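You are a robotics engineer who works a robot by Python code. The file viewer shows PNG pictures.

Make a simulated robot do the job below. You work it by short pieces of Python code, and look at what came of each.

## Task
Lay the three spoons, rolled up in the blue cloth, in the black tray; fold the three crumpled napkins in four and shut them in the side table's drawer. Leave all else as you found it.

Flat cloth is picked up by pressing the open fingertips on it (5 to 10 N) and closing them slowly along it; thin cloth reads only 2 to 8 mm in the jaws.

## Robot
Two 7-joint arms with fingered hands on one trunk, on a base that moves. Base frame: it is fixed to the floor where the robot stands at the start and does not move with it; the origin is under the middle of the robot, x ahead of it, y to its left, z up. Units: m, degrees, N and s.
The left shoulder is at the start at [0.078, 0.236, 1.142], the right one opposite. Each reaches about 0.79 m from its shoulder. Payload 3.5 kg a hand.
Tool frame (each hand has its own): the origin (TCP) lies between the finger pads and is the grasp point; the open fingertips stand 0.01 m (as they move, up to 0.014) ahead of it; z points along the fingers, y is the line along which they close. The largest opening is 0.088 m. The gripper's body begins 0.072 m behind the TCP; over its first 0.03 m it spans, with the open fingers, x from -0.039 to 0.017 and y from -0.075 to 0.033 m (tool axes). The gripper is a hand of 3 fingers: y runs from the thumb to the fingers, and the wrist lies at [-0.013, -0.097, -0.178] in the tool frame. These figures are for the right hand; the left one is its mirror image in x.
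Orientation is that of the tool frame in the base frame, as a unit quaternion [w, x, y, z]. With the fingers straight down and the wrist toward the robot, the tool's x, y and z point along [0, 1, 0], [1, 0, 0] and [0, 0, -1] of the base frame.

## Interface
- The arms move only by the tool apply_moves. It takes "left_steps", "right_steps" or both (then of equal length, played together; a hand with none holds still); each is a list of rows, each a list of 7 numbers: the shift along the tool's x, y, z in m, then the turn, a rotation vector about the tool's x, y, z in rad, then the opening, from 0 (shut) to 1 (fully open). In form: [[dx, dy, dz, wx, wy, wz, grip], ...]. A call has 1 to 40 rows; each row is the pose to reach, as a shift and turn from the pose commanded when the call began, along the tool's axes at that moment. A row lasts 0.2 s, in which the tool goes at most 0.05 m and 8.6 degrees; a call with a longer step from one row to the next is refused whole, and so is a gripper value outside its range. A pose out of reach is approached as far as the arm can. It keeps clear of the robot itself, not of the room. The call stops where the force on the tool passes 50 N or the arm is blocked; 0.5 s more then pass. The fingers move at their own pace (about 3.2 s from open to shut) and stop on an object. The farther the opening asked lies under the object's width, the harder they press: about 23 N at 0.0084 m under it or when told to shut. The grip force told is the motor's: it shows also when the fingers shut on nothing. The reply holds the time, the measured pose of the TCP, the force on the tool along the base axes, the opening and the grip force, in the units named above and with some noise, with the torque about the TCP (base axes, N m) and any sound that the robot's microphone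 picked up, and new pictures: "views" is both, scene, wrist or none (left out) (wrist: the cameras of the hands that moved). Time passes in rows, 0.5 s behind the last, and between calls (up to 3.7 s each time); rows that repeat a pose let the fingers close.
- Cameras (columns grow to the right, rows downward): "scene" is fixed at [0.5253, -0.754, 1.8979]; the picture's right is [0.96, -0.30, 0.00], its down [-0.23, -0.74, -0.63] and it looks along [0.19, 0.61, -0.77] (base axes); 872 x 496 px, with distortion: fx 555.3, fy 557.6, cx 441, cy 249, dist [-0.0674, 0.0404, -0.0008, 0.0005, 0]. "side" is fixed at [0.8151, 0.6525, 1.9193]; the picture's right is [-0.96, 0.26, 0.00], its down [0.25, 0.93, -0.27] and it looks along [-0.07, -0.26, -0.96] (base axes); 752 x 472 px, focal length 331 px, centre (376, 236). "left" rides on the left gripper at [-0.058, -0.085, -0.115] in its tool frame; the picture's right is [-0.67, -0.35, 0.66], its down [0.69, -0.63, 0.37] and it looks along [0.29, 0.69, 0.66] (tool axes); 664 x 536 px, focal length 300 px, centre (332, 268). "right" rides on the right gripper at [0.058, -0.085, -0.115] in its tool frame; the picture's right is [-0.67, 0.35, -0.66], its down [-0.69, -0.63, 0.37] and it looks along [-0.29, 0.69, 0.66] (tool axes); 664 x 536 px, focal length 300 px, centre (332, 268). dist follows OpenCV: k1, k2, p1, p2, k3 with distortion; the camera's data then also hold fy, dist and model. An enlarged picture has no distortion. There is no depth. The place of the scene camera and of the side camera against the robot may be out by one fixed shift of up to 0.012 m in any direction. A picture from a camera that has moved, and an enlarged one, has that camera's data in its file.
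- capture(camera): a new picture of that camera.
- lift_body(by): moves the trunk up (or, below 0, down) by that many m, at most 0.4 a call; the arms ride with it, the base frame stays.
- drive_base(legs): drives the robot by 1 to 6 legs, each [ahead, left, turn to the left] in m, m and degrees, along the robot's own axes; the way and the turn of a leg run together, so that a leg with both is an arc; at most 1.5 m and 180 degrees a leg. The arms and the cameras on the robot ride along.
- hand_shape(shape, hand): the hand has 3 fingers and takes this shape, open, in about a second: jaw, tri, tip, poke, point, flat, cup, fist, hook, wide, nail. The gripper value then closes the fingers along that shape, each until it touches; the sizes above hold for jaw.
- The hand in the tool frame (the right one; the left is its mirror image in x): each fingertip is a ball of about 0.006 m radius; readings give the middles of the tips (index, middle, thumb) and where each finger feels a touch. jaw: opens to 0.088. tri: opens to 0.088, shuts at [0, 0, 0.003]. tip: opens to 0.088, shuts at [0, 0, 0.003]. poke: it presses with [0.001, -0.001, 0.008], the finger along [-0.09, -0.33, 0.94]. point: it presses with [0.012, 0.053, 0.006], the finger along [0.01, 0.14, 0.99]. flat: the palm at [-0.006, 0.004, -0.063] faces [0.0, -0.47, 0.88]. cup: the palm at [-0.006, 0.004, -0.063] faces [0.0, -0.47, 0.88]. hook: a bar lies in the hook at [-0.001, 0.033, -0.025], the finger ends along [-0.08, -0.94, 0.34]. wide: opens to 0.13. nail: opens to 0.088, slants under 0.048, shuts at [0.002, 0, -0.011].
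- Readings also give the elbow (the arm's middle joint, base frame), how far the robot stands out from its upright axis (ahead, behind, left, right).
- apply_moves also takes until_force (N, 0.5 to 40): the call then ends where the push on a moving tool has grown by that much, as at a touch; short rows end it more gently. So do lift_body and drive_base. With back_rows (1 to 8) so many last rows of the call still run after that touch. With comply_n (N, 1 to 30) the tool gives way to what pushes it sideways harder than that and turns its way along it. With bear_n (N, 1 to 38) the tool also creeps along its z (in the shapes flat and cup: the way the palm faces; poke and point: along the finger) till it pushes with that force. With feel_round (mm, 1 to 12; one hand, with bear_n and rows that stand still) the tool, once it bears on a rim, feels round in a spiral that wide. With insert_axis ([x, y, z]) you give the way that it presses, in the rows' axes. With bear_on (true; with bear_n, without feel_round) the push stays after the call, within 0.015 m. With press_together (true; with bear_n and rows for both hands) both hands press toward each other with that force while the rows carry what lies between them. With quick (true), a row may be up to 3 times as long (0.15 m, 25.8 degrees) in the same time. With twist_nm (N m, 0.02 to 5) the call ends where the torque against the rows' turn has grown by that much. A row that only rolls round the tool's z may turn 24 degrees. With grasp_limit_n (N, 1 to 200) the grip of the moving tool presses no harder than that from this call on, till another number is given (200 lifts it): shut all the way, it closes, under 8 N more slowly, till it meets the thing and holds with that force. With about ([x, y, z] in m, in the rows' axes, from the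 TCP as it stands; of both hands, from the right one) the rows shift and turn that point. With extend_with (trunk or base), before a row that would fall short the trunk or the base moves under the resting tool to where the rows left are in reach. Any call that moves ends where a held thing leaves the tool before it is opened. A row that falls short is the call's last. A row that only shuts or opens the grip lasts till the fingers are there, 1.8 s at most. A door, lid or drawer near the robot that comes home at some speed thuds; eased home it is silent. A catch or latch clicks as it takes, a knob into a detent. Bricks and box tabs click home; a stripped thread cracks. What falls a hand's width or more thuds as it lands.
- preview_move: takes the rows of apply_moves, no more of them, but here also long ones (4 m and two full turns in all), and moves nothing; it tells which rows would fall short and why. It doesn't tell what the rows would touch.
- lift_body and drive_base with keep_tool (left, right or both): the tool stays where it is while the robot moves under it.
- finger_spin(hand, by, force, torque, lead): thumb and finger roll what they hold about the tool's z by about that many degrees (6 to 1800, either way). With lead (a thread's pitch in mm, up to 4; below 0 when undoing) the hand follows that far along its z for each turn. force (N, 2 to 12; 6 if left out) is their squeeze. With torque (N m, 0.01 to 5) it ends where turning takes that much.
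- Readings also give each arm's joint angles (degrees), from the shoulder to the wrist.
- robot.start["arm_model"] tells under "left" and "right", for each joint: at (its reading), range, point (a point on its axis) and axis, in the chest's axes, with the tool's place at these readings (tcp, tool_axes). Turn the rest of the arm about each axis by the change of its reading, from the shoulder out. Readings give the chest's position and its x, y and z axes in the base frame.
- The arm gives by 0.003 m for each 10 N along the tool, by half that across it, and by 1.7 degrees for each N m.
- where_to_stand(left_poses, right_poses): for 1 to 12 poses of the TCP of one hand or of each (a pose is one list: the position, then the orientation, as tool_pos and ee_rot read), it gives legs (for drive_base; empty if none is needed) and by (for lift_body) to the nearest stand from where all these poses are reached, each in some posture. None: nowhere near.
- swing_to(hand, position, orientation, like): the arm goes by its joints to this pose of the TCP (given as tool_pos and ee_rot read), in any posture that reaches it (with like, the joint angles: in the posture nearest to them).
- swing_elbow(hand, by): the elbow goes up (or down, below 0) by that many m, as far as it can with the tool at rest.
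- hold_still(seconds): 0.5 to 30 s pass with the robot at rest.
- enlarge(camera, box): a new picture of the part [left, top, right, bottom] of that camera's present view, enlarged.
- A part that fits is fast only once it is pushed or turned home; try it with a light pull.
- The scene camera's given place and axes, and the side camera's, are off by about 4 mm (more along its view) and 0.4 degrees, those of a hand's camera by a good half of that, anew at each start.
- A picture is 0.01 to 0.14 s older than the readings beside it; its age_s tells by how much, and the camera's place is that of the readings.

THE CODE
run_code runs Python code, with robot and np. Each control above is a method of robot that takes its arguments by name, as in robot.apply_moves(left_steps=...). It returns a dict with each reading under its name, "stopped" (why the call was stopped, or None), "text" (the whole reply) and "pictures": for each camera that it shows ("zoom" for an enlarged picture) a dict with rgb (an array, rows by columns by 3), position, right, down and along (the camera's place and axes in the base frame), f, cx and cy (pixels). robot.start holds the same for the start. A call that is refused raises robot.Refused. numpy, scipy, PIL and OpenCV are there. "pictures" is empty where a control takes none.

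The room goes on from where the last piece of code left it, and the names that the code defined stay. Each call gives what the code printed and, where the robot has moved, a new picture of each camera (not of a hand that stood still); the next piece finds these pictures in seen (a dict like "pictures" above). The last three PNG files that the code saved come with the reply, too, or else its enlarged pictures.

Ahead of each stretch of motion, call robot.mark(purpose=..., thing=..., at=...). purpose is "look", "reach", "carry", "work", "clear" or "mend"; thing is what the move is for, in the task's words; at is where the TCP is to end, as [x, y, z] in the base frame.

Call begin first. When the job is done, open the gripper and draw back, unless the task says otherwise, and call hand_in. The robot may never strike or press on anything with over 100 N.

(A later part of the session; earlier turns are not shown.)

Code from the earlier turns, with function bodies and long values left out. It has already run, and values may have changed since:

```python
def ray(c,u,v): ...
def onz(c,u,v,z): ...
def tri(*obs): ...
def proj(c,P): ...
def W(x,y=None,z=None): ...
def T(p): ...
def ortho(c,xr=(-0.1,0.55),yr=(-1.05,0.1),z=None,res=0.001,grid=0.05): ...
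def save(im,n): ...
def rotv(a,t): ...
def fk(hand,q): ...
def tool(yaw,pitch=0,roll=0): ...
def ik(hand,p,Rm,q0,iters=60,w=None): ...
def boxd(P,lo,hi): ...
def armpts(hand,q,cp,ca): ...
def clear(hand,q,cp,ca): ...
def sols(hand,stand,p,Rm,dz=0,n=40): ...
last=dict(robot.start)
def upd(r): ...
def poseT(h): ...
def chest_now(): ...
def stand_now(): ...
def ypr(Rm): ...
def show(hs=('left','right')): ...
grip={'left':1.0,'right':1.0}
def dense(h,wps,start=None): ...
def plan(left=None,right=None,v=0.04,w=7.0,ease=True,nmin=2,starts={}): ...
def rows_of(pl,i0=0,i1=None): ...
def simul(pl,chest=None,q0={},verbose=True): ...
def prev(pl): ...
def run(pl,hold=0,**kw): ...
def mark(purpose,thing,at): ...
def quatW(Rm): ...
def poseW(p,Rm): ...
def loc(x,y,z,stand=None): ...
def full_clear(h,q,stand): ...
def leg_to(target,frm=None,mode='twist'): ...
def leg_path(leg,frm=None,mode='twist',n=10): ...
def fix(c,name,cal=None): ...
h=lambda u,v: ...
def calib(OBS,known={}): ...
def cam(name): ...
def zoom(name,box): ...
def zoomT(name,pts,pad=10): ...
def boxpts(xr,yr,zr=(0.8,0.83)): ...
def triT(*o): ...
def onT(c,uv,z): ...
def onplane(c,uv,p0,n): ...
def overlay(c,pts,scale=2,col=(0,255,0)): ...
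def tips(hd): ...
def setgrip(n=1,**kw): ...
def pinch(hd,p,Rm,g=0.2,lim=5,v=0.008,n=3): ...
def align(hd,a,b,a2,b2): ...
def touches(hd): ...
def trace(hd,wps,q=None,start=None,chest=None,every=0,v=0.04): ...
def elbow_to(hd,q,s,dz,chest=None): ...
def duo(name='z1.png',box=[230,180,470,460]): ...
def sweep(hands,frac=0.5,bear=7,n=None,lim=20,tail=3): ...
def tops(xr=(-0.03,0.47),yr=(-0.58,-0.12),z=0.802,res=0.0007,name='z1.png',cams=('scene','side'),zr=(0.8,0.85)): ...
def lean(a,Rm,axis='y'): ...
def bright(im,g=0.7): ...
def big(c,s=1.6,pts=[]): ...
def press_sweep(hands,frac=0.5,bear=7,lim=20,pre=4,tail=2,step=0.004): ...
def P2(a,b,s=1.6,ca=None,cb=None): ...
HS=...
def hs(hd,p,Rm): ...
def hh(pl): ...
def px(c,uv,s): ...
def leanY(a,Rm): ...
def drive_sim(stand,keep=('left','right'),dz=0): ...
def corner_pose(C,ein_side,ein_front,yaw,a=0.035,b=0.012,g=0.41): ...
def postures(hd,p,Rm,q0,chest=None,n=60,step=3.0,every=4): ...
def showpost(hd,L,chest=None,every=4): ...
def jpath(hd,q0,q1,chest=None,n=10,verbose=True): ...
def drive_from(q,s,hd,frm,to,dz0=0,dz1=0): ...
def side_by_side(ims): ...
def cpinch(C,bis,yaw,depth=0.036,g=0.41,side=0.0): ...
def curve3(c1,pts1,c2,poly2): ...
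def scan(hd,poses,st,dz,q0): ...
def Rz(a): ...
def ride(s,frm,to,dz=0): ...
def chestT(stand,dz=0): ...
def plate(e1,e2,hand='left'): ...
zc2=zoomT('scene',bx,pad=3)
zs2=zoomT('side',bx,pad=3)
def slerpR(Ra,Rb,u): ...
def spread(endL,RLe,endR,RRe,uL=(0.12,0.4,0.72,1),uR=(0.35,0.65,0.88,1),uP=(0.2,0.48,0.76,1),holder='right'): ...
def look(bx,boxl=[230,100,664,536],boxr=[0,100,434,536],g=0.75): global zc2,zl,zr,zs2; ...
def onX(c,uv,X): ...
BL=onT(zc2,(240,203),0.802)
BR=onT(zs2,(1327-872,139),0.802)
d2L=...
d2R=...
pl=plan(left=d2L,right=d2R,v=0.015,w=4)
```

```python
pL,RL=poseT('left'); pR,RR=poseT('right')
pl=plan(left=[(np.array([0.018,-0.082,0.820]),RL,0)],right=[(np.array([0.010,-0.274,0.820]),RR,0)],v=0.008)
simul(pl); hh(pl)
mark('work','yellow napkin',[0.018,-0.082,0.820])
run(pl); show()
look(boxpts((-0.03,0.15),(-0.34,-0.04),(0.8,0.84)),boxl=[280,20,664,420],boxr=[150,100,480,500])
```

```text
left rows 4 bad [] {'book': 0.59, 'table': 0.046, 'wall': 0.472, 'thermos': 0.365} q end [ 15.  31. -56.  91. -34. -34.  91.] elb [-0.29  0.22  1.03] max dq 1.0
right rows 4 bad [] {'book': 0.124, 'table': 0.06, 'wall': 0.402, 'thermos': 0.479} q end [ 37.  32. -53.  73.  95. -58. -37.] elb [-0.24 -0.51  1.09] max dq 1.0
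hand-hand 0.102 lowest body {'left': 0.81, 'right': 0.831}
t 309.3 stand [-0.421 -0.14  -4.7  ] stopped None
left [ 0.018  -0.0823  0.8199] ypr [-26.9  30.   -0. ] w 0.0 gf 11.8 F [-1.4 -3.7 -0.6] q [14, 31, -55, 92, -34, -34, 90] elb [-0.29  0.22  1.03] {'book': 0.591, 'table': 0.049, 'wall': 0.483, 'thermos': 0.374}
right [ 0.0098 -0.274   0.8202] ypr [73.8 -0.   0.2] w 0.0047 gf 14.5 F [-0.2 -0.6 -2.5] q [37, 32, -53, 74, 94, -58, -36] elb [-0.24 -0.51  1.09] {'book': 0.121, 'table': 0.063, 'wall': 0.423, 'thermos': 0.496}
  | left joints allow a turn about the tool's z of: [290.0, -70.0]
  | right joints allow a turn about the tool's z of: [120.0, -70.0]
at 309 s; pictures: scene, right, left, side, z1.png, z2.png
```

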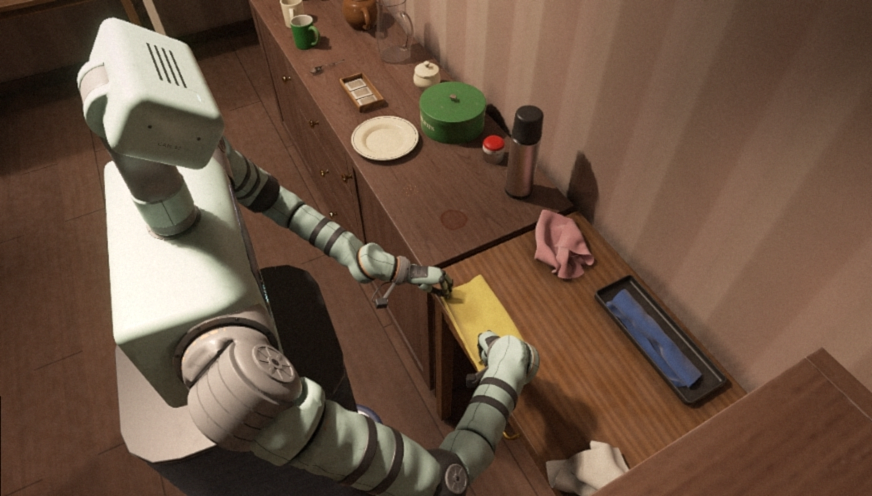

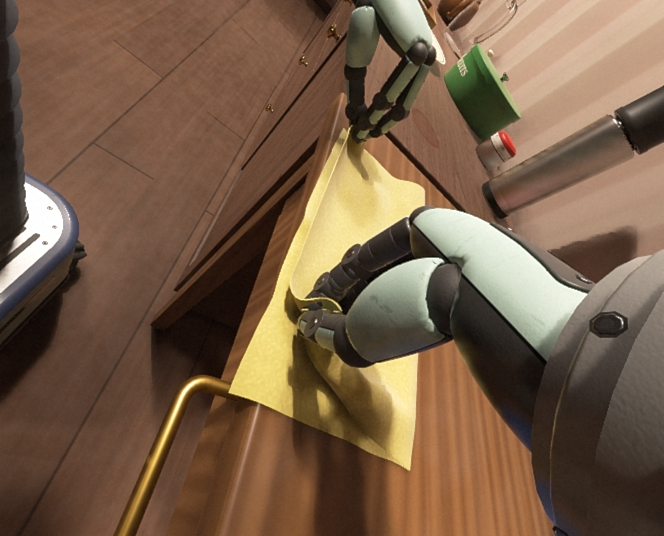

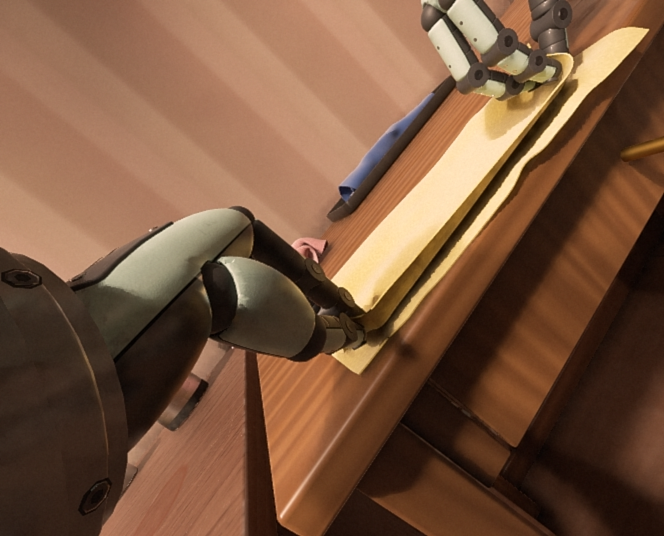

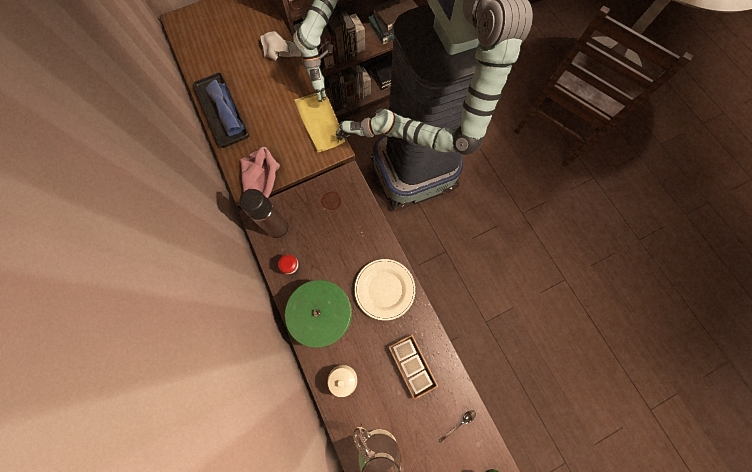

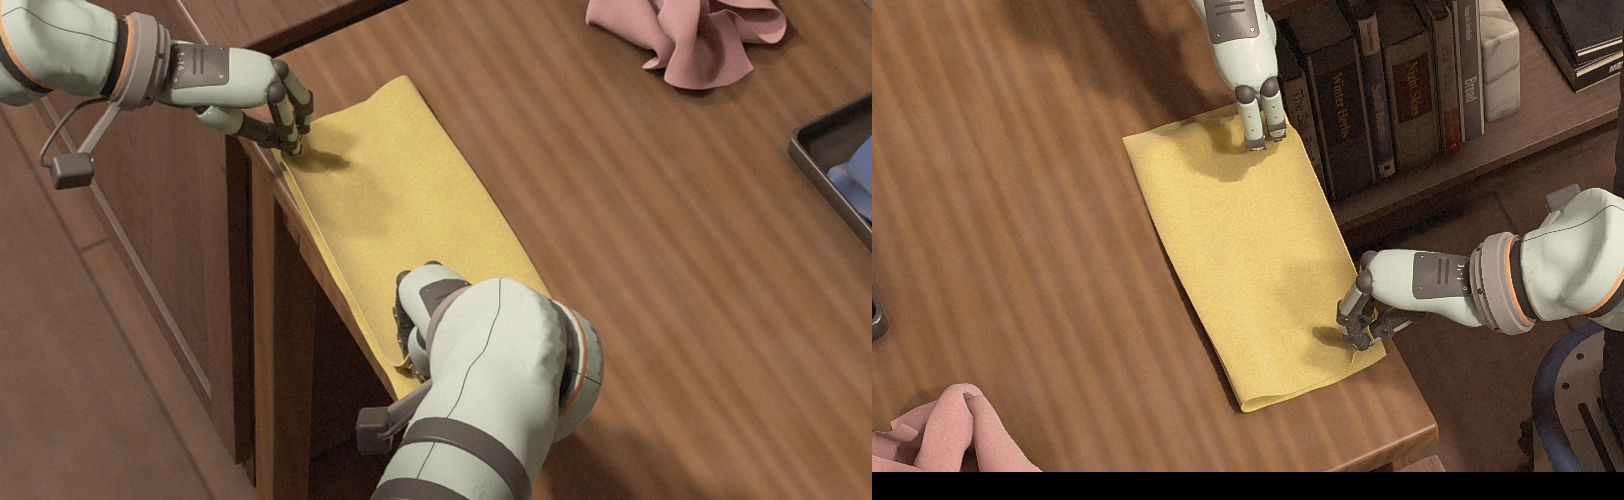

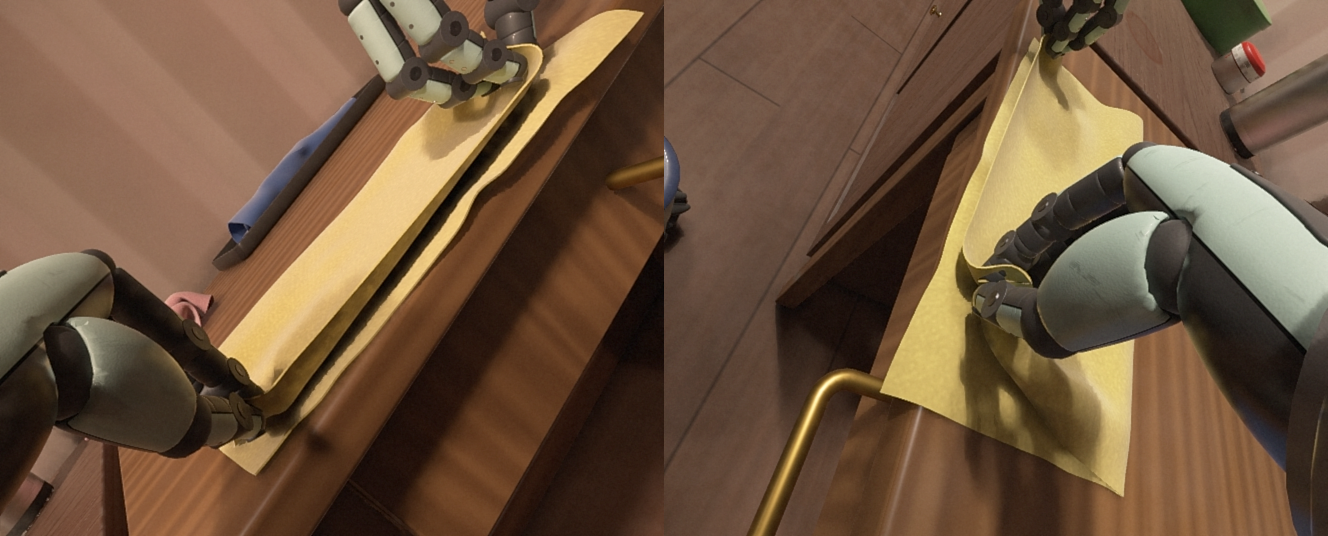

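```python
pL,RL=poseT('left'); pR,RR=poseT('right')
mark('clear','yellow napkin',pL+[0,0,0.006])
n=5
rl=[[*map(float,RL.T@(np.array([-0.002,0,0.006])*min(1,(i+1)/n))),0,0,0,0.3*(i+1)/n] for i in range(n)]
rr=[[*map(float,RR.T@(np.array([0,-0.010,0.002])*min(1,(i+1)/n))),0,0,0,0.35*(i+1)/n] for i in range(n)]
upd(robot.apply_moves(left_steps=rl,right_steps=rr)); grip.update(left=0.3,right=0.35); show()
look(boxpts((-0.03,0.15),(-0.34,-0.04),(0.8,0.84)),boxl=[280,20,664,420],boxr=[150,100,480,500])
```

```text
t 310.7 stand [-0.421 -0.14  -4.7  ] stopped None
left [ 0.0161 -0.0823  0.8259] ypr [-26.9  30.2   0.2] w 0.0238 gf 0.0 F [-0.3 -1.8 -2.9] q [14, 32, -55, 94, -32, -35, 89] elb [-0.29  0.23  1.03] {'book': 0.591, 'table': 0.055, 'wall': 0.485, 'thermos': 0.376}
right [ 0.0099 -0.2844  0.8215] ypr [73.8 -0.   0.2] w 0.0284 gf 0.1 F [-0.2 -0.9 -2.6] q [36, 34, -53, 75, 95, -58, -37] elb [-0.24 -0.52  1.09] {'book': 0.116, 'table': 0.064, 'wall': 0.423, 'thermos': 0.503}
  | left joints allow a turn about the tool's z of: [290.0, -70.0]
  | right joints allow a turn about the tool's z of: [120.0, -70.0]
at 311 s; pictures: scene, right, left, side, z1.png, z2.png
```

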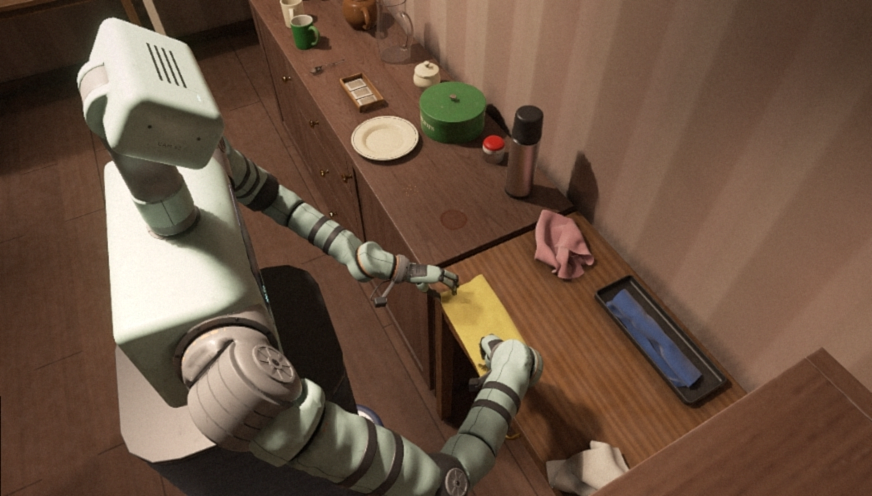

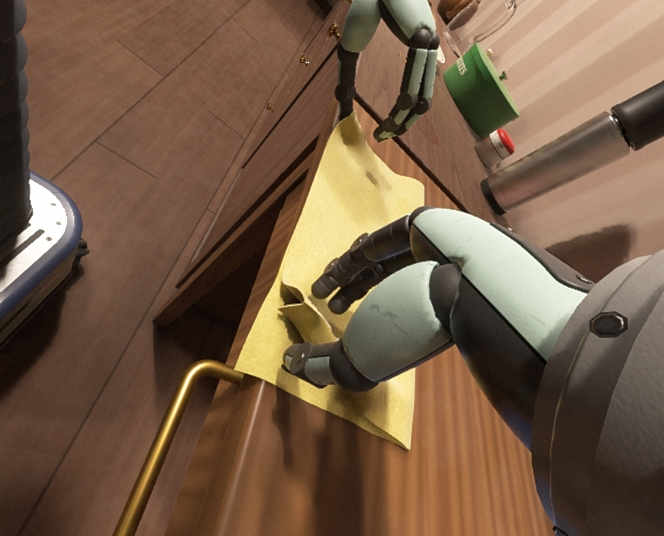

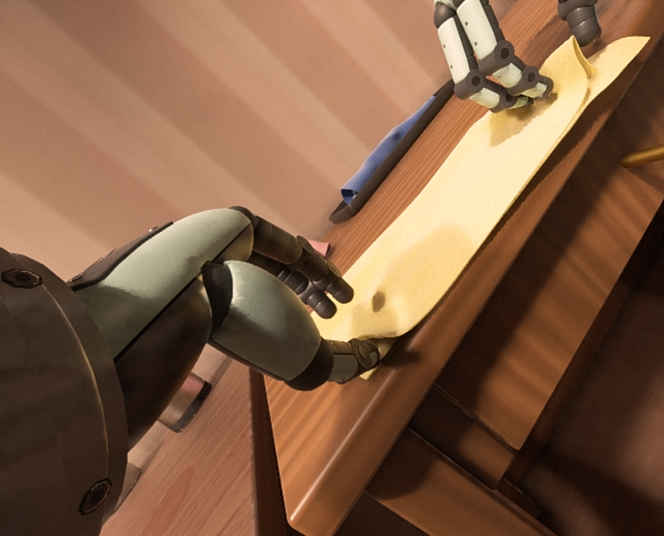

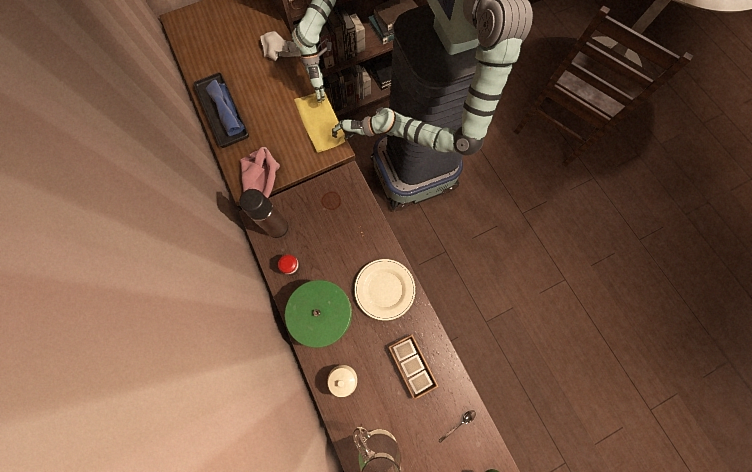

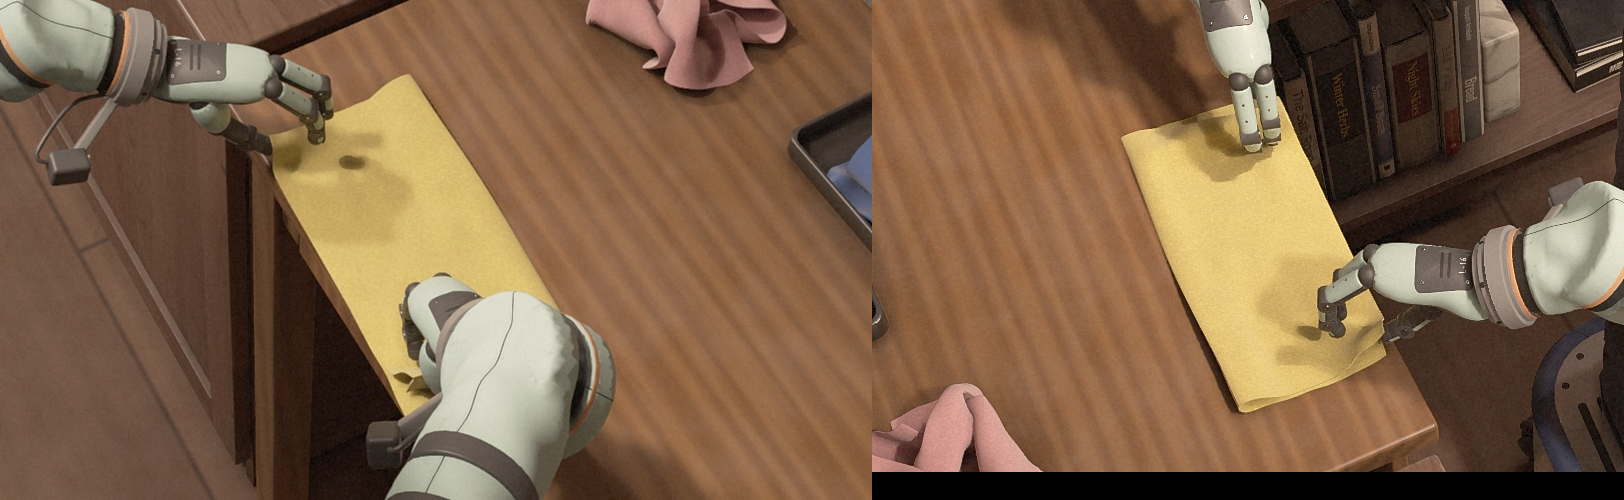

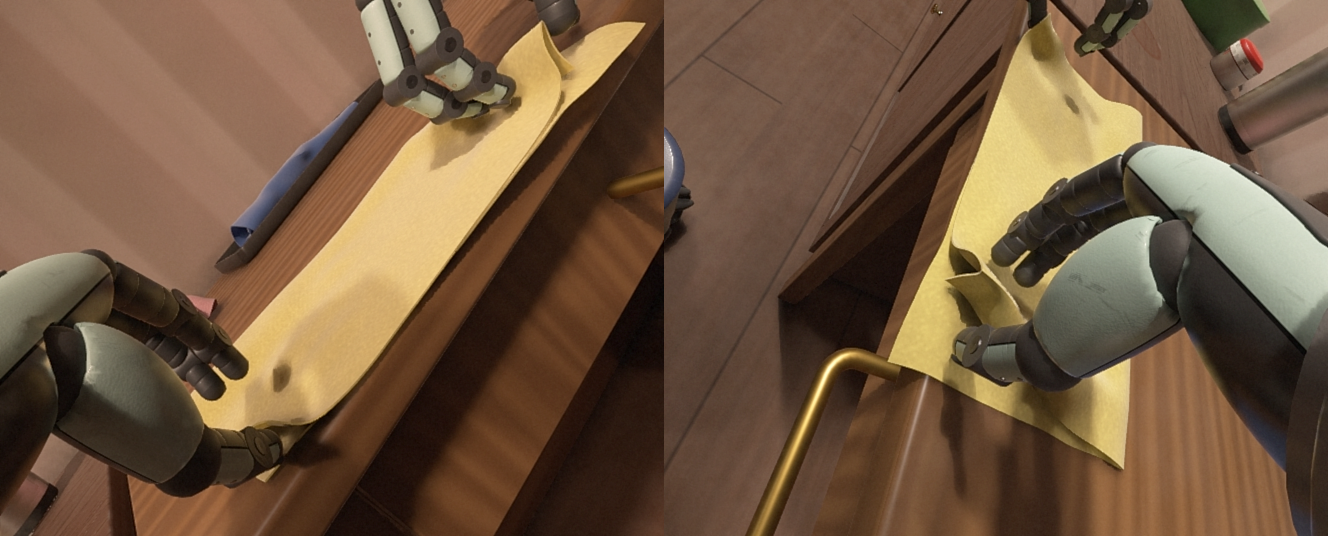

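```python
bx=boxpts((0.26,0.44),(-0.19,0.05),(0.8,0.86))
pc=zoomT('scene',bx,pad=3); ps=zoomT('side',bx,pad=3)
save(side_by_side([bright(pc['rgb'],0.75),bright(ps['rgb'],0.75)]),'z1.png')
bx=boxpts((0,0.15),(-0.68,-0.49),(0.8,0.85))
wc=zoomT('scene',bx,pad=3); ws=zoomT('side',bx,pad=3)
save(side_by_side([bright(wc['rgb'],0.85),bright(ws['rgb'],0.85)]),'z2.png')
print(pc['rgb'].shape,ps['rgb'].shape,wc['rgb'].shape,ws['rgb'].shape)
print([l for l in last['text'].split('\n') if l.startswith(('trunk','stands','chest','robot x'))])
```

```text
(500, 872, 3) (472, 752, 3) (500, 872, 3) (472, 752, 3)
['trunk travel left (down, up): [-0.362, 0.092]', 'robot x, y, heading: [0.3313, -0.197, 6.3]', 'stands out: [0.5, 0.25, 0.45, 0.44]', 'chest position: [0.3068, -0.1976, 1.2875]', 'chest axes: [[0.9937, 0.1092, -0.026], [-0.1093, 0.994, 0.0001], [0.0258, 0.0028, 0.9997]]']
at 311 s; pictures: z1.png, z2.png
```

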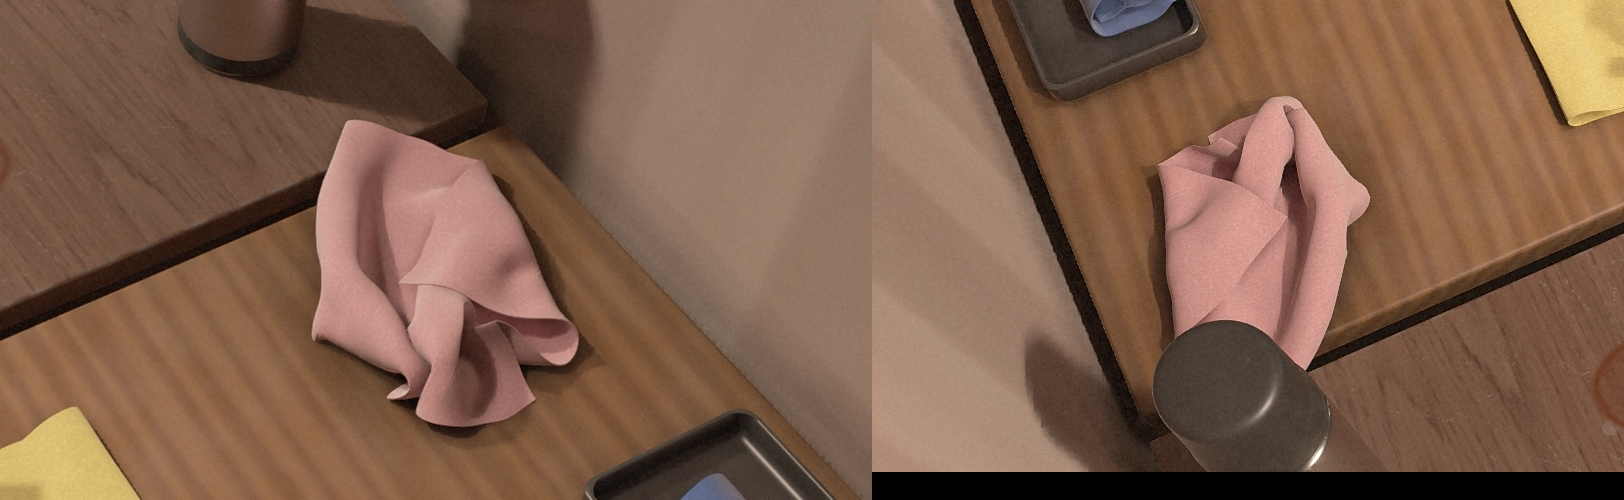

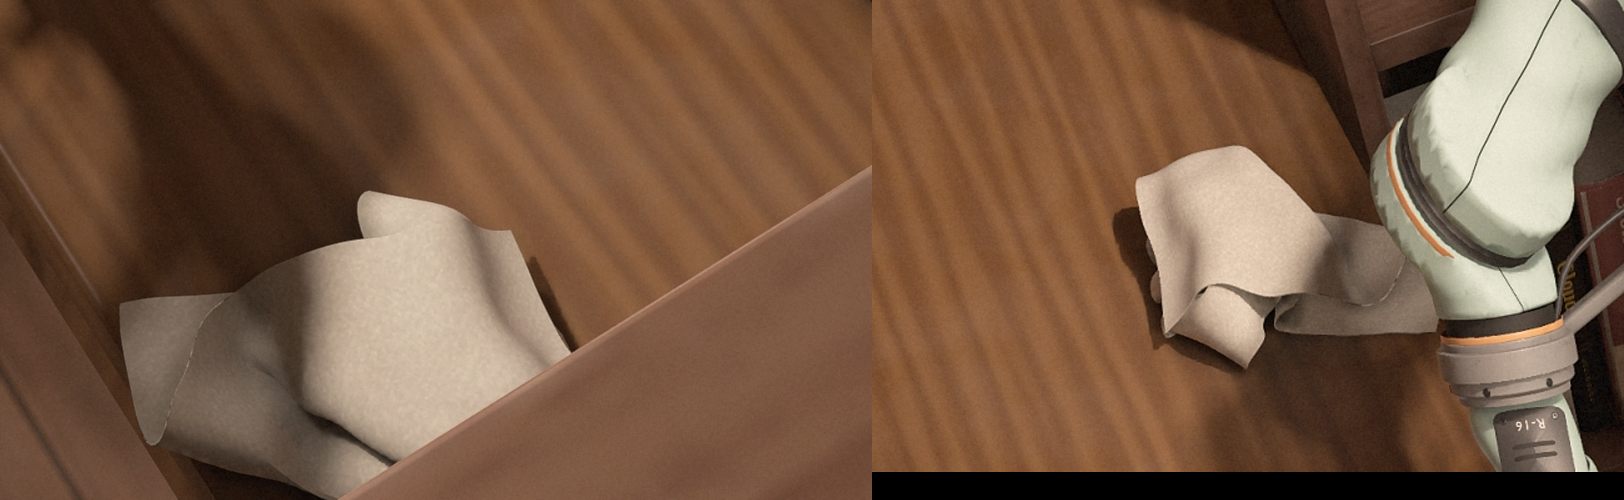

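```python
bx=boxpts((0.30,0.41),(-0.15,-0.03),(0.82,0.86))
pc=zoomT('scene',bx,pad=1); ps=zoomT('side',bx,pad=1)
save(side_by_side([bright(pc['rgb'],0.75),bright(ps['rgb'],0.75)]),'z1.png')
```

```text
at 311 s; pictures: z1.png
```

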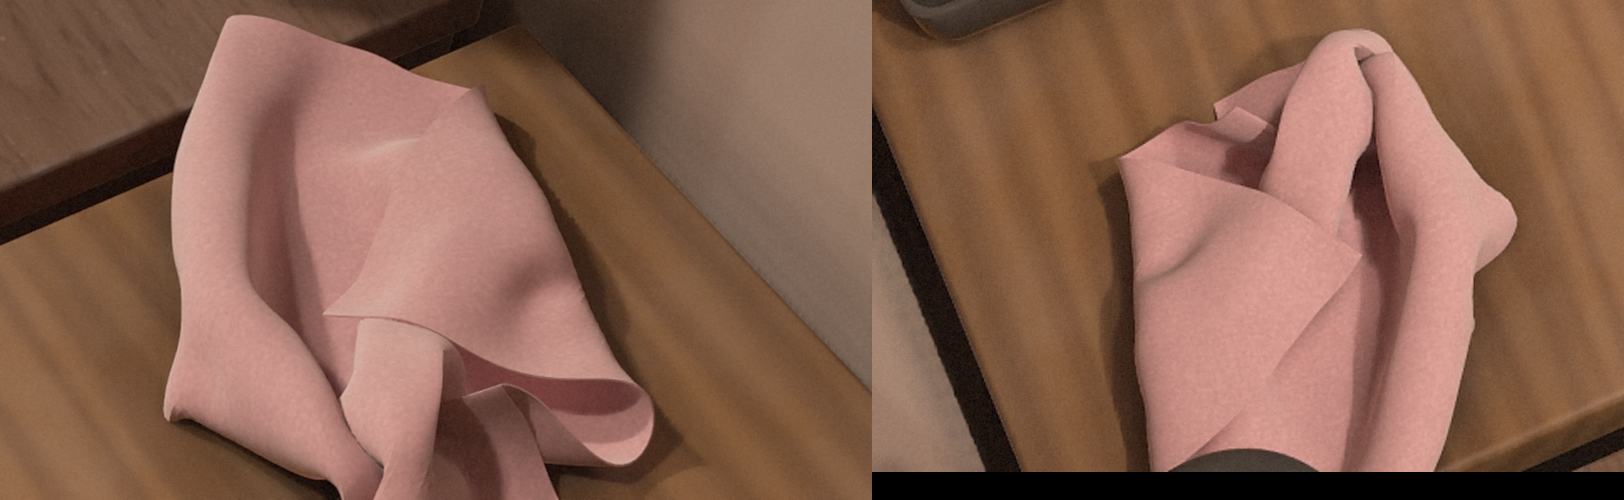

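```python
C,e=triT((pc,324,314),(ps,1361-872,256)); print(C.round(4),e)
EA=curve3(pc,[(350,288),(372,245),(392,200),(410,150),(470,92)],ps,[(489,256),(465,290),(440,323),(412,360),(385,400),(350,430),(325,452)])
EB=curve3(pc,[(360,317),(400,321),(440,334),(490,360),(560,378),(620,380)],ps,[(489,256),(452,230),(420,208),(390,190),(350,178),(300,165),(252,157)])
print(EA.round(3)); print(EB.round(3))
for a,b in [((167,415),(1515-872,215)),((505,385),(1237-872,107))]: print(triT((pc,*a),(ps,*b)))
```

```text
[ 0.3247 -0.0811  0.8183] [0.0004, 0.0004]
[[ 0.34  -0.074  0.814]
 [ 0.356 -0.063  0.815]
 [ 0.372 -0.052  0.816]
 [ 0.386 -0.041  0.821]
 [ 0.408 -0.033  0.827]]
[[ 0.331 -0.09   0.823]
 [ 0.337 -0.1    0.828]
 [ 0.344 -0.111  0.829]
 [ 0.353 -0.124  0.826]
 [ 0.369 -0.139  0.824]
 [ 0.383 -0.149  0.826]]
(array([ 0.2691, -0.0815,  0.8023]), [0.0005, 0.0005])
(array([ 0.3413, -0.1424,  0.8412]), [0.0, 0.0])
at 311 s; pictures: none, as the robot has not moved
```

```python
sc=cam('scene'); sd=cam('side')
s=stand_now(); Rs=Rz(s[2])
def body(a,b,z): return np.array([s[0],s[1],0])+Rs@np.array([a,b,z])
pts=[body(a,b,z) for a,b in((0.2,0.15),(0.2,-0.15),(0.2,0),(0.15,-0.2),(0.15,0.2),(0,-0.2),(0,0.2)) for z in (0.87,0.726)]
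a=zoom('scene',[100,230,560,496]); b=zoom('side',[300,0,560,220])
save(side_by_side([bright(overlay(a,pts,1),0.55),bright(overlay(b,pts,1),0.55)]),'z1.png')
for hd in ('left','right'):
    _,_,P,_=fk(hd,np.array(last[hd+'_joint angles'])); print(hd,np.linalg.norm(P[3]-P[1]),np.linalg.norm(P[5]-P[3]))
print([ (j['range']) for j in robot.start['arm_model']['right']['joints']] if 'joints' in robot.start['arm_model']['right'] else robot.start['arm_model']['right'])
print(HS)
```

```text
left 0.3025733079453932 0.28739975479886326
right 0.3024665135329373 0.2873305723986527
{'at': [40.09, 90.62, -45.58, 126.94, -148.97, 63.37, -133.24], 'range': [[-66.0, 170.0], [-23.0, 147.0], [-147.0, 147.0], [2.0, 144.0], [-164.0, 164.0], [-164.0, 164.0], [-172.0, 172.0]], 'point': [[0.0362, -0.1718, 0.001], [0.049, -0.2378, 0.0056], [0.0656, -0.3263, 0.0125], [0.1324, -0.5279, 0.0249], [0.2149, -0.481, 0.011], [0.3453, -0.3397, -0.0177], [0.385, -0.3397, -0.0557]], 'axis': [[-0.0011, -0.955, 0.2966], [-0.7631, -0.1909, -0.6175], [0.1833, -0.9801, 0.0764], [0.1113, 0.0979, 0.989], [0.6706, 0.727, -0.1474], [-0.0746, 0.5943, -0.8008], [0.7221, 0.0, -0.6918]], 'slides': [False, False, False, False, False, False, False], 'tcp': [0.4694, -0.327, -0.1777], 'tool_axes': [[0.0012, 1.0, 0.0013], [0.9871, -0.0014, 0.1603], [0.1603, 0.0011, -0.9871]]}
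[((0, -0.02, -0.085), 0.03), ((0, 0.025, -0.07), 0.022), ((0, 0.04, -0.035), 0.02), ((0.005, -0.035, -0.06), 0.022), ((0, -0.035, -0.025), 0.014), ((-0.005, -0.06, -0.125), 0.04), ((0.058, -0.085, -0.115), 0.022), ((-0.013, -0.097, -0.178), 0.05), ((0, 0, -0.002), 0.015)]
at 311 s; pictures: z1.png
```

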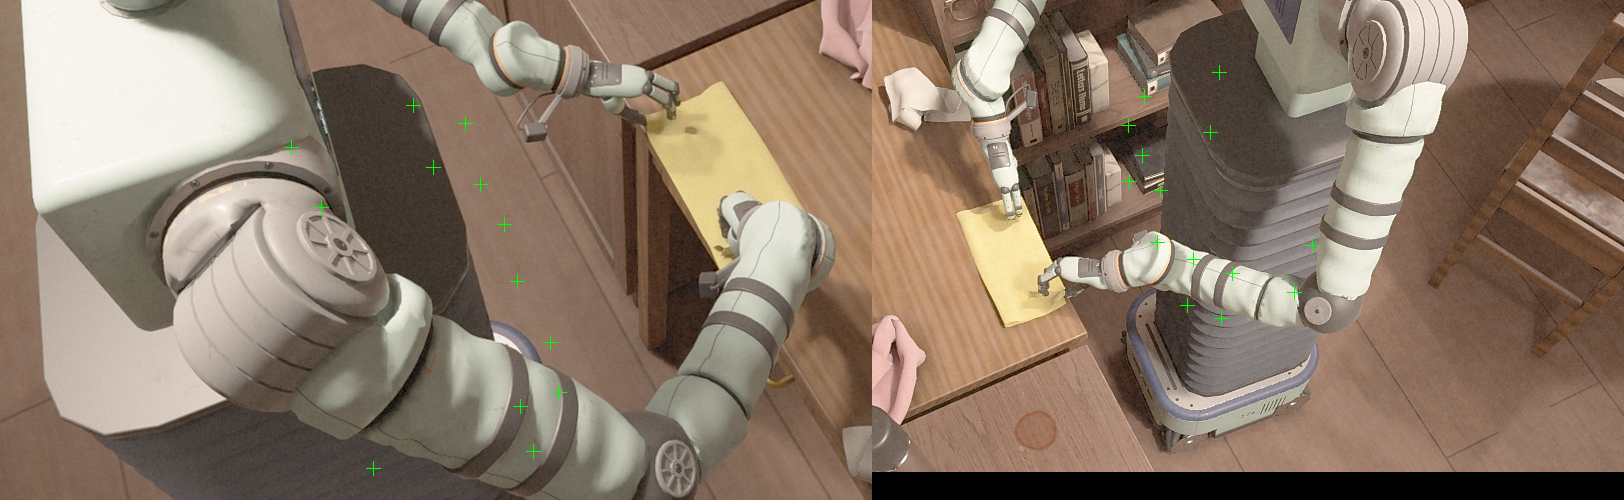

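```python
def toB(p): return (Rs.T@(np.array(p)-[s[0],s[1],0])).round(3)
for z in (0.8,0.87,0.95):
    print(z,'scene',[toB(onT(a,uv,z))[:2].tolist() for uv in [(365,65),(395,72),(420,100),(468,245),(466,275),(440,312),(60,415),(45,385),(105,435)]])
    print(z,'side ',[toB(onT(b,(u-872,v),z))[:2].tolist() for u,v in [(1260,186),(1230,178),(1203,150),(1168,62),(1175,40),(1200,24)]])
```

```text
0.8 scene [[0.11, 0.344], [0.144, 0.316], [0.162, 0.258], [0.157, 0.03], [0.143, -0.006], [0.103, -0.038], [-0.3, 0.012], [-0.313, 0.053], [-0.258, -0.029]]
0.8 side  [[-0.003, 0.008], [0.042, -0.029], [0.065, -0.106], [0.046, -0.326], [0.012, -0.372], [-0.051, -0.392]]
0.87 scene [[0.111, 0.285], [0.142, 0.259], [0.16, 0.205], [0.155, -0.009], [0.142, -0.042], [0.104, -0.072], [-0.273, -0.025], [-0.285, 0.013], [-0.234, -0.064]]
0.87 side  [[0.033, 0.057], [0.075, 0.023], [0.096, -0.05], [0.079, -0.256], [0.047, -0.299], [-0.012, -0.317]]
0.95 scene [[0.112, 0.218], [0.141, 0.194], [0.157, 0.144], [0.153, -0.053], [0.141, -0.084], [0.106, -0.111], [-0.242, -0.068], [-0.253, -0.033], [-0.206, -0.104]]
0.95 side  [[0.074, 0.113], [0.113, 0.081], [0.132, 0.014], [0.116, -0.176], [0.086, -0.216], [0.032, -0.233]]
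at 311 s; pictures: none, as the robot has not moved
```

```python
st=stand_now(); ch15=chest_now(); ch0=chestT(st,0)
pR,RR=poseT('right'); pL,RL=poseT('left')
for yaw,pit in ((25,70),(35,70),(15,70)):
    print('---',yaw,pit)
    Rh=tool(yaw,pit)
    q1,s1=trace('right',[(pR+[0,-0.003,0.045],RR,0.4),(np.array([-0.04,-0.35,0.895]),slerpR(RR,Rh,0.5),0.5),(np.array([-0.07,-0.41,0.878]),Rh,0.55)],chest=ch15)
    # lower
    q=q1
    for u in np.linspace(0,1,6):
        cp,ca=chestT(st,0.15*(1-u)); q,ok=ik('right',ca.T@(s1[0]-[0,0,0.15*u]-cp),ca.T@Rh,q)
    print(q.round(0),clear('right',q,cp,ca)[0])
    q2,s2=trace('right',[(np.array([-0.012,-0.385,0.727]),Rh,0.55)],q=q,start=(s1[0]-[0,0,0.15],Rh),chest=ch0)
    q3,s3=trace('right',[(np.array([-0.215,-0.385,0.727]),Rh,0)],q=q2,start=s2,chest=ch0)
```

```text
--- 25 70
right book 0.048 elbow-table 0.218 bad 0 q [ -12.    9.    7.   77.  162.  -70. -115.] elb [-0.48 -0.42  0.99]
[ -14.    8.    9.   85.  162.  -71. -114.] {'book': 0.134, 'table': 0.116, 'wall': 0.444, 'thermos': 0.712}
right book 0.134 elbow-table 0.255 bad 0 q [  -5.    5.    7.   80.  158.  -65. -116.] elb [-0.43 -0.41  0.83]
right book 0.159 elbow-table 0.255 bad 0 q [ -32.   -5.   18.   92.  162.  -95. -103.] elb [-0.56 -0.34  0.88]
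--- 35 70
right book 0.051 elbow-table 0.218 bad 0 q [  -8.   13.    7.   71.  162.  -80. -105.] elb [-0.46 -0.45  1.  ]
[  -9.   12.    9.   80.  162.  -80. -104.] {'book': 0.105, 'table': 0.108, 'wall': 0.415, 'thermos': 0.717}
right book 0.105 elbow-table 0.234 bad 0 q [  -1.   10.    7.   75.  157.  -75. -106.] elb [-0.41 -0.44  0.83]
right book 0.13 elbow-table 0.234 bad 1 q [ -29.   -1.   19.   90.  162. -102.  -95.] elb [-0.55 -0.37  0.88]
--- 15 70
right book 0.044 elbow-table 0.218 bad 0 q [ -15.    1.   11.   81.  158.  -64. -121.] elb [-0.49 -0.38  0.99]
[ -16.    0.   11.   88.  160.  -65. -121.] {'book': 0.166, 'table': 0.122, 'wall': 0.476, 'thermos': 0.704}
right book 0.166 elbow-table 0.267 bad 0 q [  -8.   -2.   10.   84.  156.  -60. -124.] elb [-0.44 -0.37  0.83]
right book 0.191 elbow-table 0.267 bad 0 q [ -35.  -11.   18.   94.  162.  -91. -110.] elb [-0.56 -0.31  0.89]
at 311 s; pictures: none, as the robot has not moved
```

```python
Rh=tool(20,68)
for p in ([-0.012,-0.385,0.727],[-0.215,-0.385,0.727]):
    for q0 in ([-8,-2,10,84,156,-60,-124],[-8,-2,10,84,-24,60,56]):
        ps_=postures('right',p,Rh,np.array(q0,float),chest=ch0)
        print(p,len(ps_))
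        for q in ps_[::6]:
            c,pts=clear('right',q,*ch0); print('  ',q.round(0),pts[3].round(2),c['book'])
```

```text
[-0.012, -0.385, 0.727] 28
   [  4. -21.  43.  85. 128. -88. -94.] [-0.38 -0.29  0.84] 0.174
   [  -1.  -16.   33.   85.  133.  -79. -100.] [-0.4  -0.32  0.84] 0.174
   [  -5.   -9.   22.   85.  139.  -70. -106.] [-0.42 -0.34  0.83] 0.174
   [  -7.   -2.   13.   84.  148.  -63. -114.] [-0.44 -0.37  0.83] 0.174
   [  -8.    5.    5.   84.  158.  -57. -123.] [-0.44 -0.4   0.84] 0.174
[-0.012, -0.385, 0.727] 89
   [   5.  -22.   45.   85. -105.   89.   34.] [-0.38 -0.29  0.84] 0.174
   [  0. -17.  36.  85. -96.  82.  35.] [-0.4  -0.31  0.84] 0.174
   [ -3. -12.  26.  85. -85.  74.  35.] [-0.41 -0.33  0.83] 0.174
   [ -6.  -6.  18.  84. -73.  66.  34.] [-0.43 -0.36  0.83] 0.174
   [ -7.   1.   9.  84. -60.  60.  30.] [-0.44 -0.39  0.83] 0.174
   [ -8.   7.   2.  84. -47.  55.  25.] [-0.45 -0.42  0.84] 0.174
   [ -8.  13.  -5.  84. -34.  52.  18.] [-0.45 -0.44  0.84] 0.174
   [ -7.  19. -12.  84. -21.  50.  10.] [-0.44 -0.47  0.85] 0.164
   [ -6.  25. -19.  84.  -8.  50.   1.] [-0.44 -0.5   0.86] 0.139
   [ -4.  30. -26.  85.   5.  51.  -9.] [-0.43 -0.52  0.87] 0.115
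   [ -1.  35. -34.  85.  16.  55. -18.] [-0.41 -0.54  0.88] 0.093
   [  3.  41. -42.  85.  26.  59. -26.] [-0.4  -0.56  0.89] 0.072
   [  8.  45. -52.  85.  35.  66. -34.] [-0.37 -0.58  0.9 ] 0.055
   [ 15.  49. -63.  85.  42.  73. -41.] [-0.35 -0.59  0.91] 0.043
   [ 22.  51. -75.  86.  48.  81. -47.] [-0.32 -0.6   0.93] 0.035
[-0.215, -0.385, 0.727] 15
   [ -28.  -21.   35.   95.  152. -106.  -91.] [-0.52 -0.27  0.88] 0.174
   [-32. -15.  26.  95. 155. -98. -99.] [-0.54 -0.3   0.89] 0.174
   [ -35.   -7.   17.   95.  160.  -89. -108.] [-0.56 -0.33  0.89] 0.174
[-0.215, -0.385, 0.727] 83
   [-28. -21.  35.  95. -95. 106.  22.] [-0.52 -0.27  0.88] 0.174
   [-32. -16.  27.  95. -86.  99.  22.] [-0.54 -0.29  0.89] 0.174
   [-35.  -9.  18.  95. -75.  91.  20.] [-0.56 -0.32  0.89] 0.174
   [-36.  -1.  10.  95. -63.  84.  17.] [-0.58 -0.35  0.9 ] 0.174
   [-37.   6.   2.  95. -51.  78.  12.] [-0.59 -0.39  0.91] 0.174
   [-37.  14.  -5.  95. -39.  74.   5.] [-0.59 -0.42  0.91] 0.174
   [-36.  22. -13.  95. -27.  72.  -3.] [-0.59 -0.46  0.92] 0.174
   [-34.  29. -20.  95. -16.  71. -12.] [-0.58 -0.49  0.93] 0.143
   [-31.  36. -28.  95.  -5.  73. -22.] [-0.56 -0.52  0.93] 0.111
   [-27.  42. -37.  95.   4.  76. -31.] [-0.54 -0.55  0.94] 0.082
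   [-22.  48. -47.  96.  12.  81. -40.] [-0.52 -0.58  0.94] 0.058
   [-15.  52. -57.  96.  18.  87. -49.] [-0.49 -0.6   0.94] 0.039
   [ -8.  55. -69.  96.  22.  94. -57.] [-0.46 -0.61  0.95] 0.025
   [  0.  57. -80.  96.  25. 102. -65.] [-0.42 -0.62  0.95] 0.017
at 311 s; pictures: none, as the robot has not moved
```

```python
q1,s1=trace('right',[(pR+[-0.005,-0.003,0.05],RR,0.45)],chest=ch15)
Rh=tool(20,68); P0=np.array([-0.075,-0.408,0.727+0.15+0.01])
L=postures('right',P0,Rh,np.array([-8,13,-5,84,-34,52,18.]),chest=ch15)
showpost('right',L,ch15,every=8)
qh=min(L,key=lambda q:abs(q[1]-20)); jpath('right',q1,qh,ch15)
# later uses of this family
for p,Rm in (([0.05,-0.27,1.08],tool(35,35)),([0.2,-0.27,0.9],tool(30,35)),([0.05,-0.27,0.825],tool(30,40)),([0.03,-0.53,0.812],tool(0,0)),([-0.08,-0.45,0.70],tool(90,10))):
    for q0 in (qh,[-8,-2,10,84,156,-60,-124]):
        L=postures('right',p,Rm,np.array(q0,float),chest=ch0)
        L=[q for q in L if clear('right',q,*ch0)[0]['book']>0.04]
        print(p,len(L),[L[i].round(0).astype(int).tolist() for i in (0,len(L)//2,-1)] if L else None)
```

```text
right book 0.092 elbow-table 0.218 bad 0 q [ 38.  39. -52.  84.  96. -62. -29.] elb [-0.24 -0.54  1.11]
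0 [  -2.  -21.   49.   86. -110.   96.   35.] [-0.42 -0.29  1.  ] 0.151 0.144
8 [ -9. -15.  36.  85. -96.  85.  37.] [-0.45 -0.32  0.99] 0.151 0.144
16 [-13.  -7.  24.  85. -81.  74.  37.] [-0.48 -0.35  0.99] 0.151 0.144
24 [-16.   2.  12.  85. -65.  65.  33.] [-0.5  -0.39  0.99] 0.151 0.144
32 [-17.  10.   2.  85. -47.  58.  26.] [-0.51 -0.42  1.  ] 0.151 0.144
40 [-17.  19.  -7.  85. -30.  54.  17.] [-0.51 -0.46  1.01] 0.151 0.144
48 [-15.  26. -17.  85. -12.  53.   6.] [-0.5  -0.5   1.02] 0.138 0.144
56 [-12.  34. -27.  85.   4.  54.  -6.] [-0.49 -0.53  1.03] 0.106 0.144
64 [ -8.  41. -38.  85.  19.  59. -18.] [-0.47 -0.56  1.05] 0.076 0.144
72 [ -1.  47. -51.  86.  31.  66. -29.] [-0.44 -0.58  1.07] 0.052 0.144
80 [  7.  52. -65.  86.  40.  76. -39.] [-0.41 -0.6   1.08] 0.035 0.144
88 [ 17.  55. -81.  86.  47.  87. -47.] [-0.37 -0.61  1.1 ] 0.026 0.144
96 [ 27.  55. -97.  86.  51.  98. -54.] [-0.33 -0.61  1.12] 0.027 0.144
0.0 [ 0.005 -0.287  0.871] [74. -0.  0.] 0.858 [-0.24 -0.54  1.11]
0.1 [ 0.028 -0.287  0.861] [62.  6. -3.] 0.848 [-0.26 -0.54  1.09]
0.2 [ 0.048 -0.293  0.856] [52. 13. -5.] 0.843 [-0.28 -0.53  1.07]
0.3 [ 0.062 -0.306  0.856] [42. 21. -7.] 0.843 [-0.31 -0.53  1.05]
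0.4 [ 0.07  -0.325  0.86 ] [34. 30. -7.] 0.847 [-0.33 -0.52  1.04]
0.5 [ 0.068 -0.346  0.867] [27. 38. -6.] 0.851 [-0.36 -0.52  1.03]
0.6 [ 0.057 -0.367  0.875] [22. 46. -5.] 0.853 [-0.39 -0.51  1.02]
0.7 [ 0.036 -0.385  0.882] [19. 54. -4.] 0.854 [-0.42 -0.5   1.01]
0.8 [ 0.007 -0.399  0.887] [17. 60. -3.] 0.842 [-0.45 -0.49  1.01]
0.9 [-0.031 -0.406  0.889] [18. 65. -1.] 0.827 [-0.48 -0.48  1.01]
1.0 [-0.075 -0.408  0.887] [20. 68.  0.] 0.814 [-0.51 -0.47  1.01]
{'book': 0.092, 'table': 0.068, 'wall': 0.402, 'thermos': 0.505} low 0.814
[0.05, -0.27, 1.08] 45 [[50, -21, 23, 135, 74, -141, 25], [42, 21, -1, 135, 74, -104, 41], [143, 74, -138, 136, -6, -36, 145]]
[0.05, -0.27, 1.08] 11 [[148, 69, -145, 136, 148, 38, -44], [144, 73, -139, 136, 155, 36, -52], [138, 76, -132, 136, 162, 35, -61]]
[0.2, -0.27, 0.9] 110 [[43, -21, 30, 94, 47, -79, -32], [58, 49, -56, 95, 24, -27, 60], [108, 45, -131, 95, -26, -44, 170]]
[0.2, -0.27, 0.9] 41 [[76, 55, -83, 96, 162, 26, -87], [95, 53, -111, 96, 140, 34, -52], [115, 37, -145, 95, 128, 52, -21]]
[0.05, -0.27, 0.825] 77 [[4, -21, 10, 116, 62, -69, -43], [12, 32, -28, 117, 22, -29, 22], [91, 49, -132, 118, -22, -79, 164]]
[0.05, -0.27, 0.825] 32 [[20, 44, -41, 117, 162, 28, -135], [81, 56, -118, 118, 115, 70, -67], [101, 39, -145, 117, 113, 92, -55]]
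[0.03, -0.53, 0.812] 40 [[43, -16, 59, 114, 34, -117, -14], [21, 8, 27, 112, 54, -112, 17], [13, 43, 1, 112, 63, -87, 40]]
[0.03, -0.53, 0.812] 0 None
[-0.08, -0.45, 0.7] 25 [[11, 21, 14, 90, -162, 133, 37], [10, 32, 2, 90, -139, 115, 51], [11, 45, -12, 90, -117, 96, 61]]
[-0.08, -0.45, 0.7] 36 [[16, 8, 29, 90, 122, -162, -31], [11, 22, 12, 90, 116, -130, -47], [11, 45, -13, 90, 121, -95, -61]]
at 311 s; pictures: none, as the robot has not moved
```

```python
pl=plan(left=[(pL+[-0.018,0.009,0.004],RL,0.33),(pL+[-0.022,0.005,0.035],tool(-35,25),0.42),(np.array([0.02,-0.11,0.885]),tool(-55,15),0.55)],
        right=[(pR+[0,-0.001,0.018],RR,0.38),(pR+[-0.002,-0.002,0.04],RR,0.45),(pR+[-0.005,-0.006,0.056],RR,0.55)],v=[0.012,0.022,0.04])
simul(pl); hh(pl)
mark('clear','yellow napkin',[0.02,-0.11,0.885])
run(pl); show()
o=tops(xr=(-0.05,0.2),yr=(-0.36,-0.02),res=0.0005,name='z1.png')
```

```text
left rows 8 bad [] {'book': 0.583, 'table': 0.052, 'wall': 0.445, 'thermos': 0.333} q end [ 53.  47. -86.  99.  18. -24.  65.] elb [-0.14  0.25  1.17] max dq 14.0
right rows 8 bad [] {'book': 0.089, 'table': 0.061, 'wall': 0.399, 'thermos': 0.503} q end [ 39.  40. -52.  85.  97. -62. -28.] elb [-0.24 -0.55  1.11] max dq 3.0
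hand-hand 0.081 lowest body {'left': 0.816, 'right': 0.833}
t 313.3 stand [-0.421 -0.14  -4.7  ] stopped None
left [ 0.02   -0.1096  0.8847] ypr [-55.1  15.1   0.1] w 0.0475 gf 0.1 F [ 0.3 -1.2 -1.7] q [53, 48, -86, 100, 16, -24, 66] elb [-0.14  0.25  1.17] {'book': 0.586, 'table': 0.115, 'wall': 0.448, 'thermos': 0.335}
right [ 0.0048 -0.29    0.8779] ypr [73.8 -0.   0.3] w 0.0472 gf 0.1 F [ 0.5 -1.8 -2.7] q [38, 40, -52, 87, 96, -62, -27] elb [-0.24 -0.55  1.11] {'book': 0.087, 'table': 0.121, 'wall': 0.397, 'thermos': 0.51}
  | left joints allow a turn about the tool's z of: [280.0, -120.0]
  | right joints allow a turn about the tool's z of: [130.0, -210.0]
at 313 s; pictures: scene, right, left, side, z1.png
```

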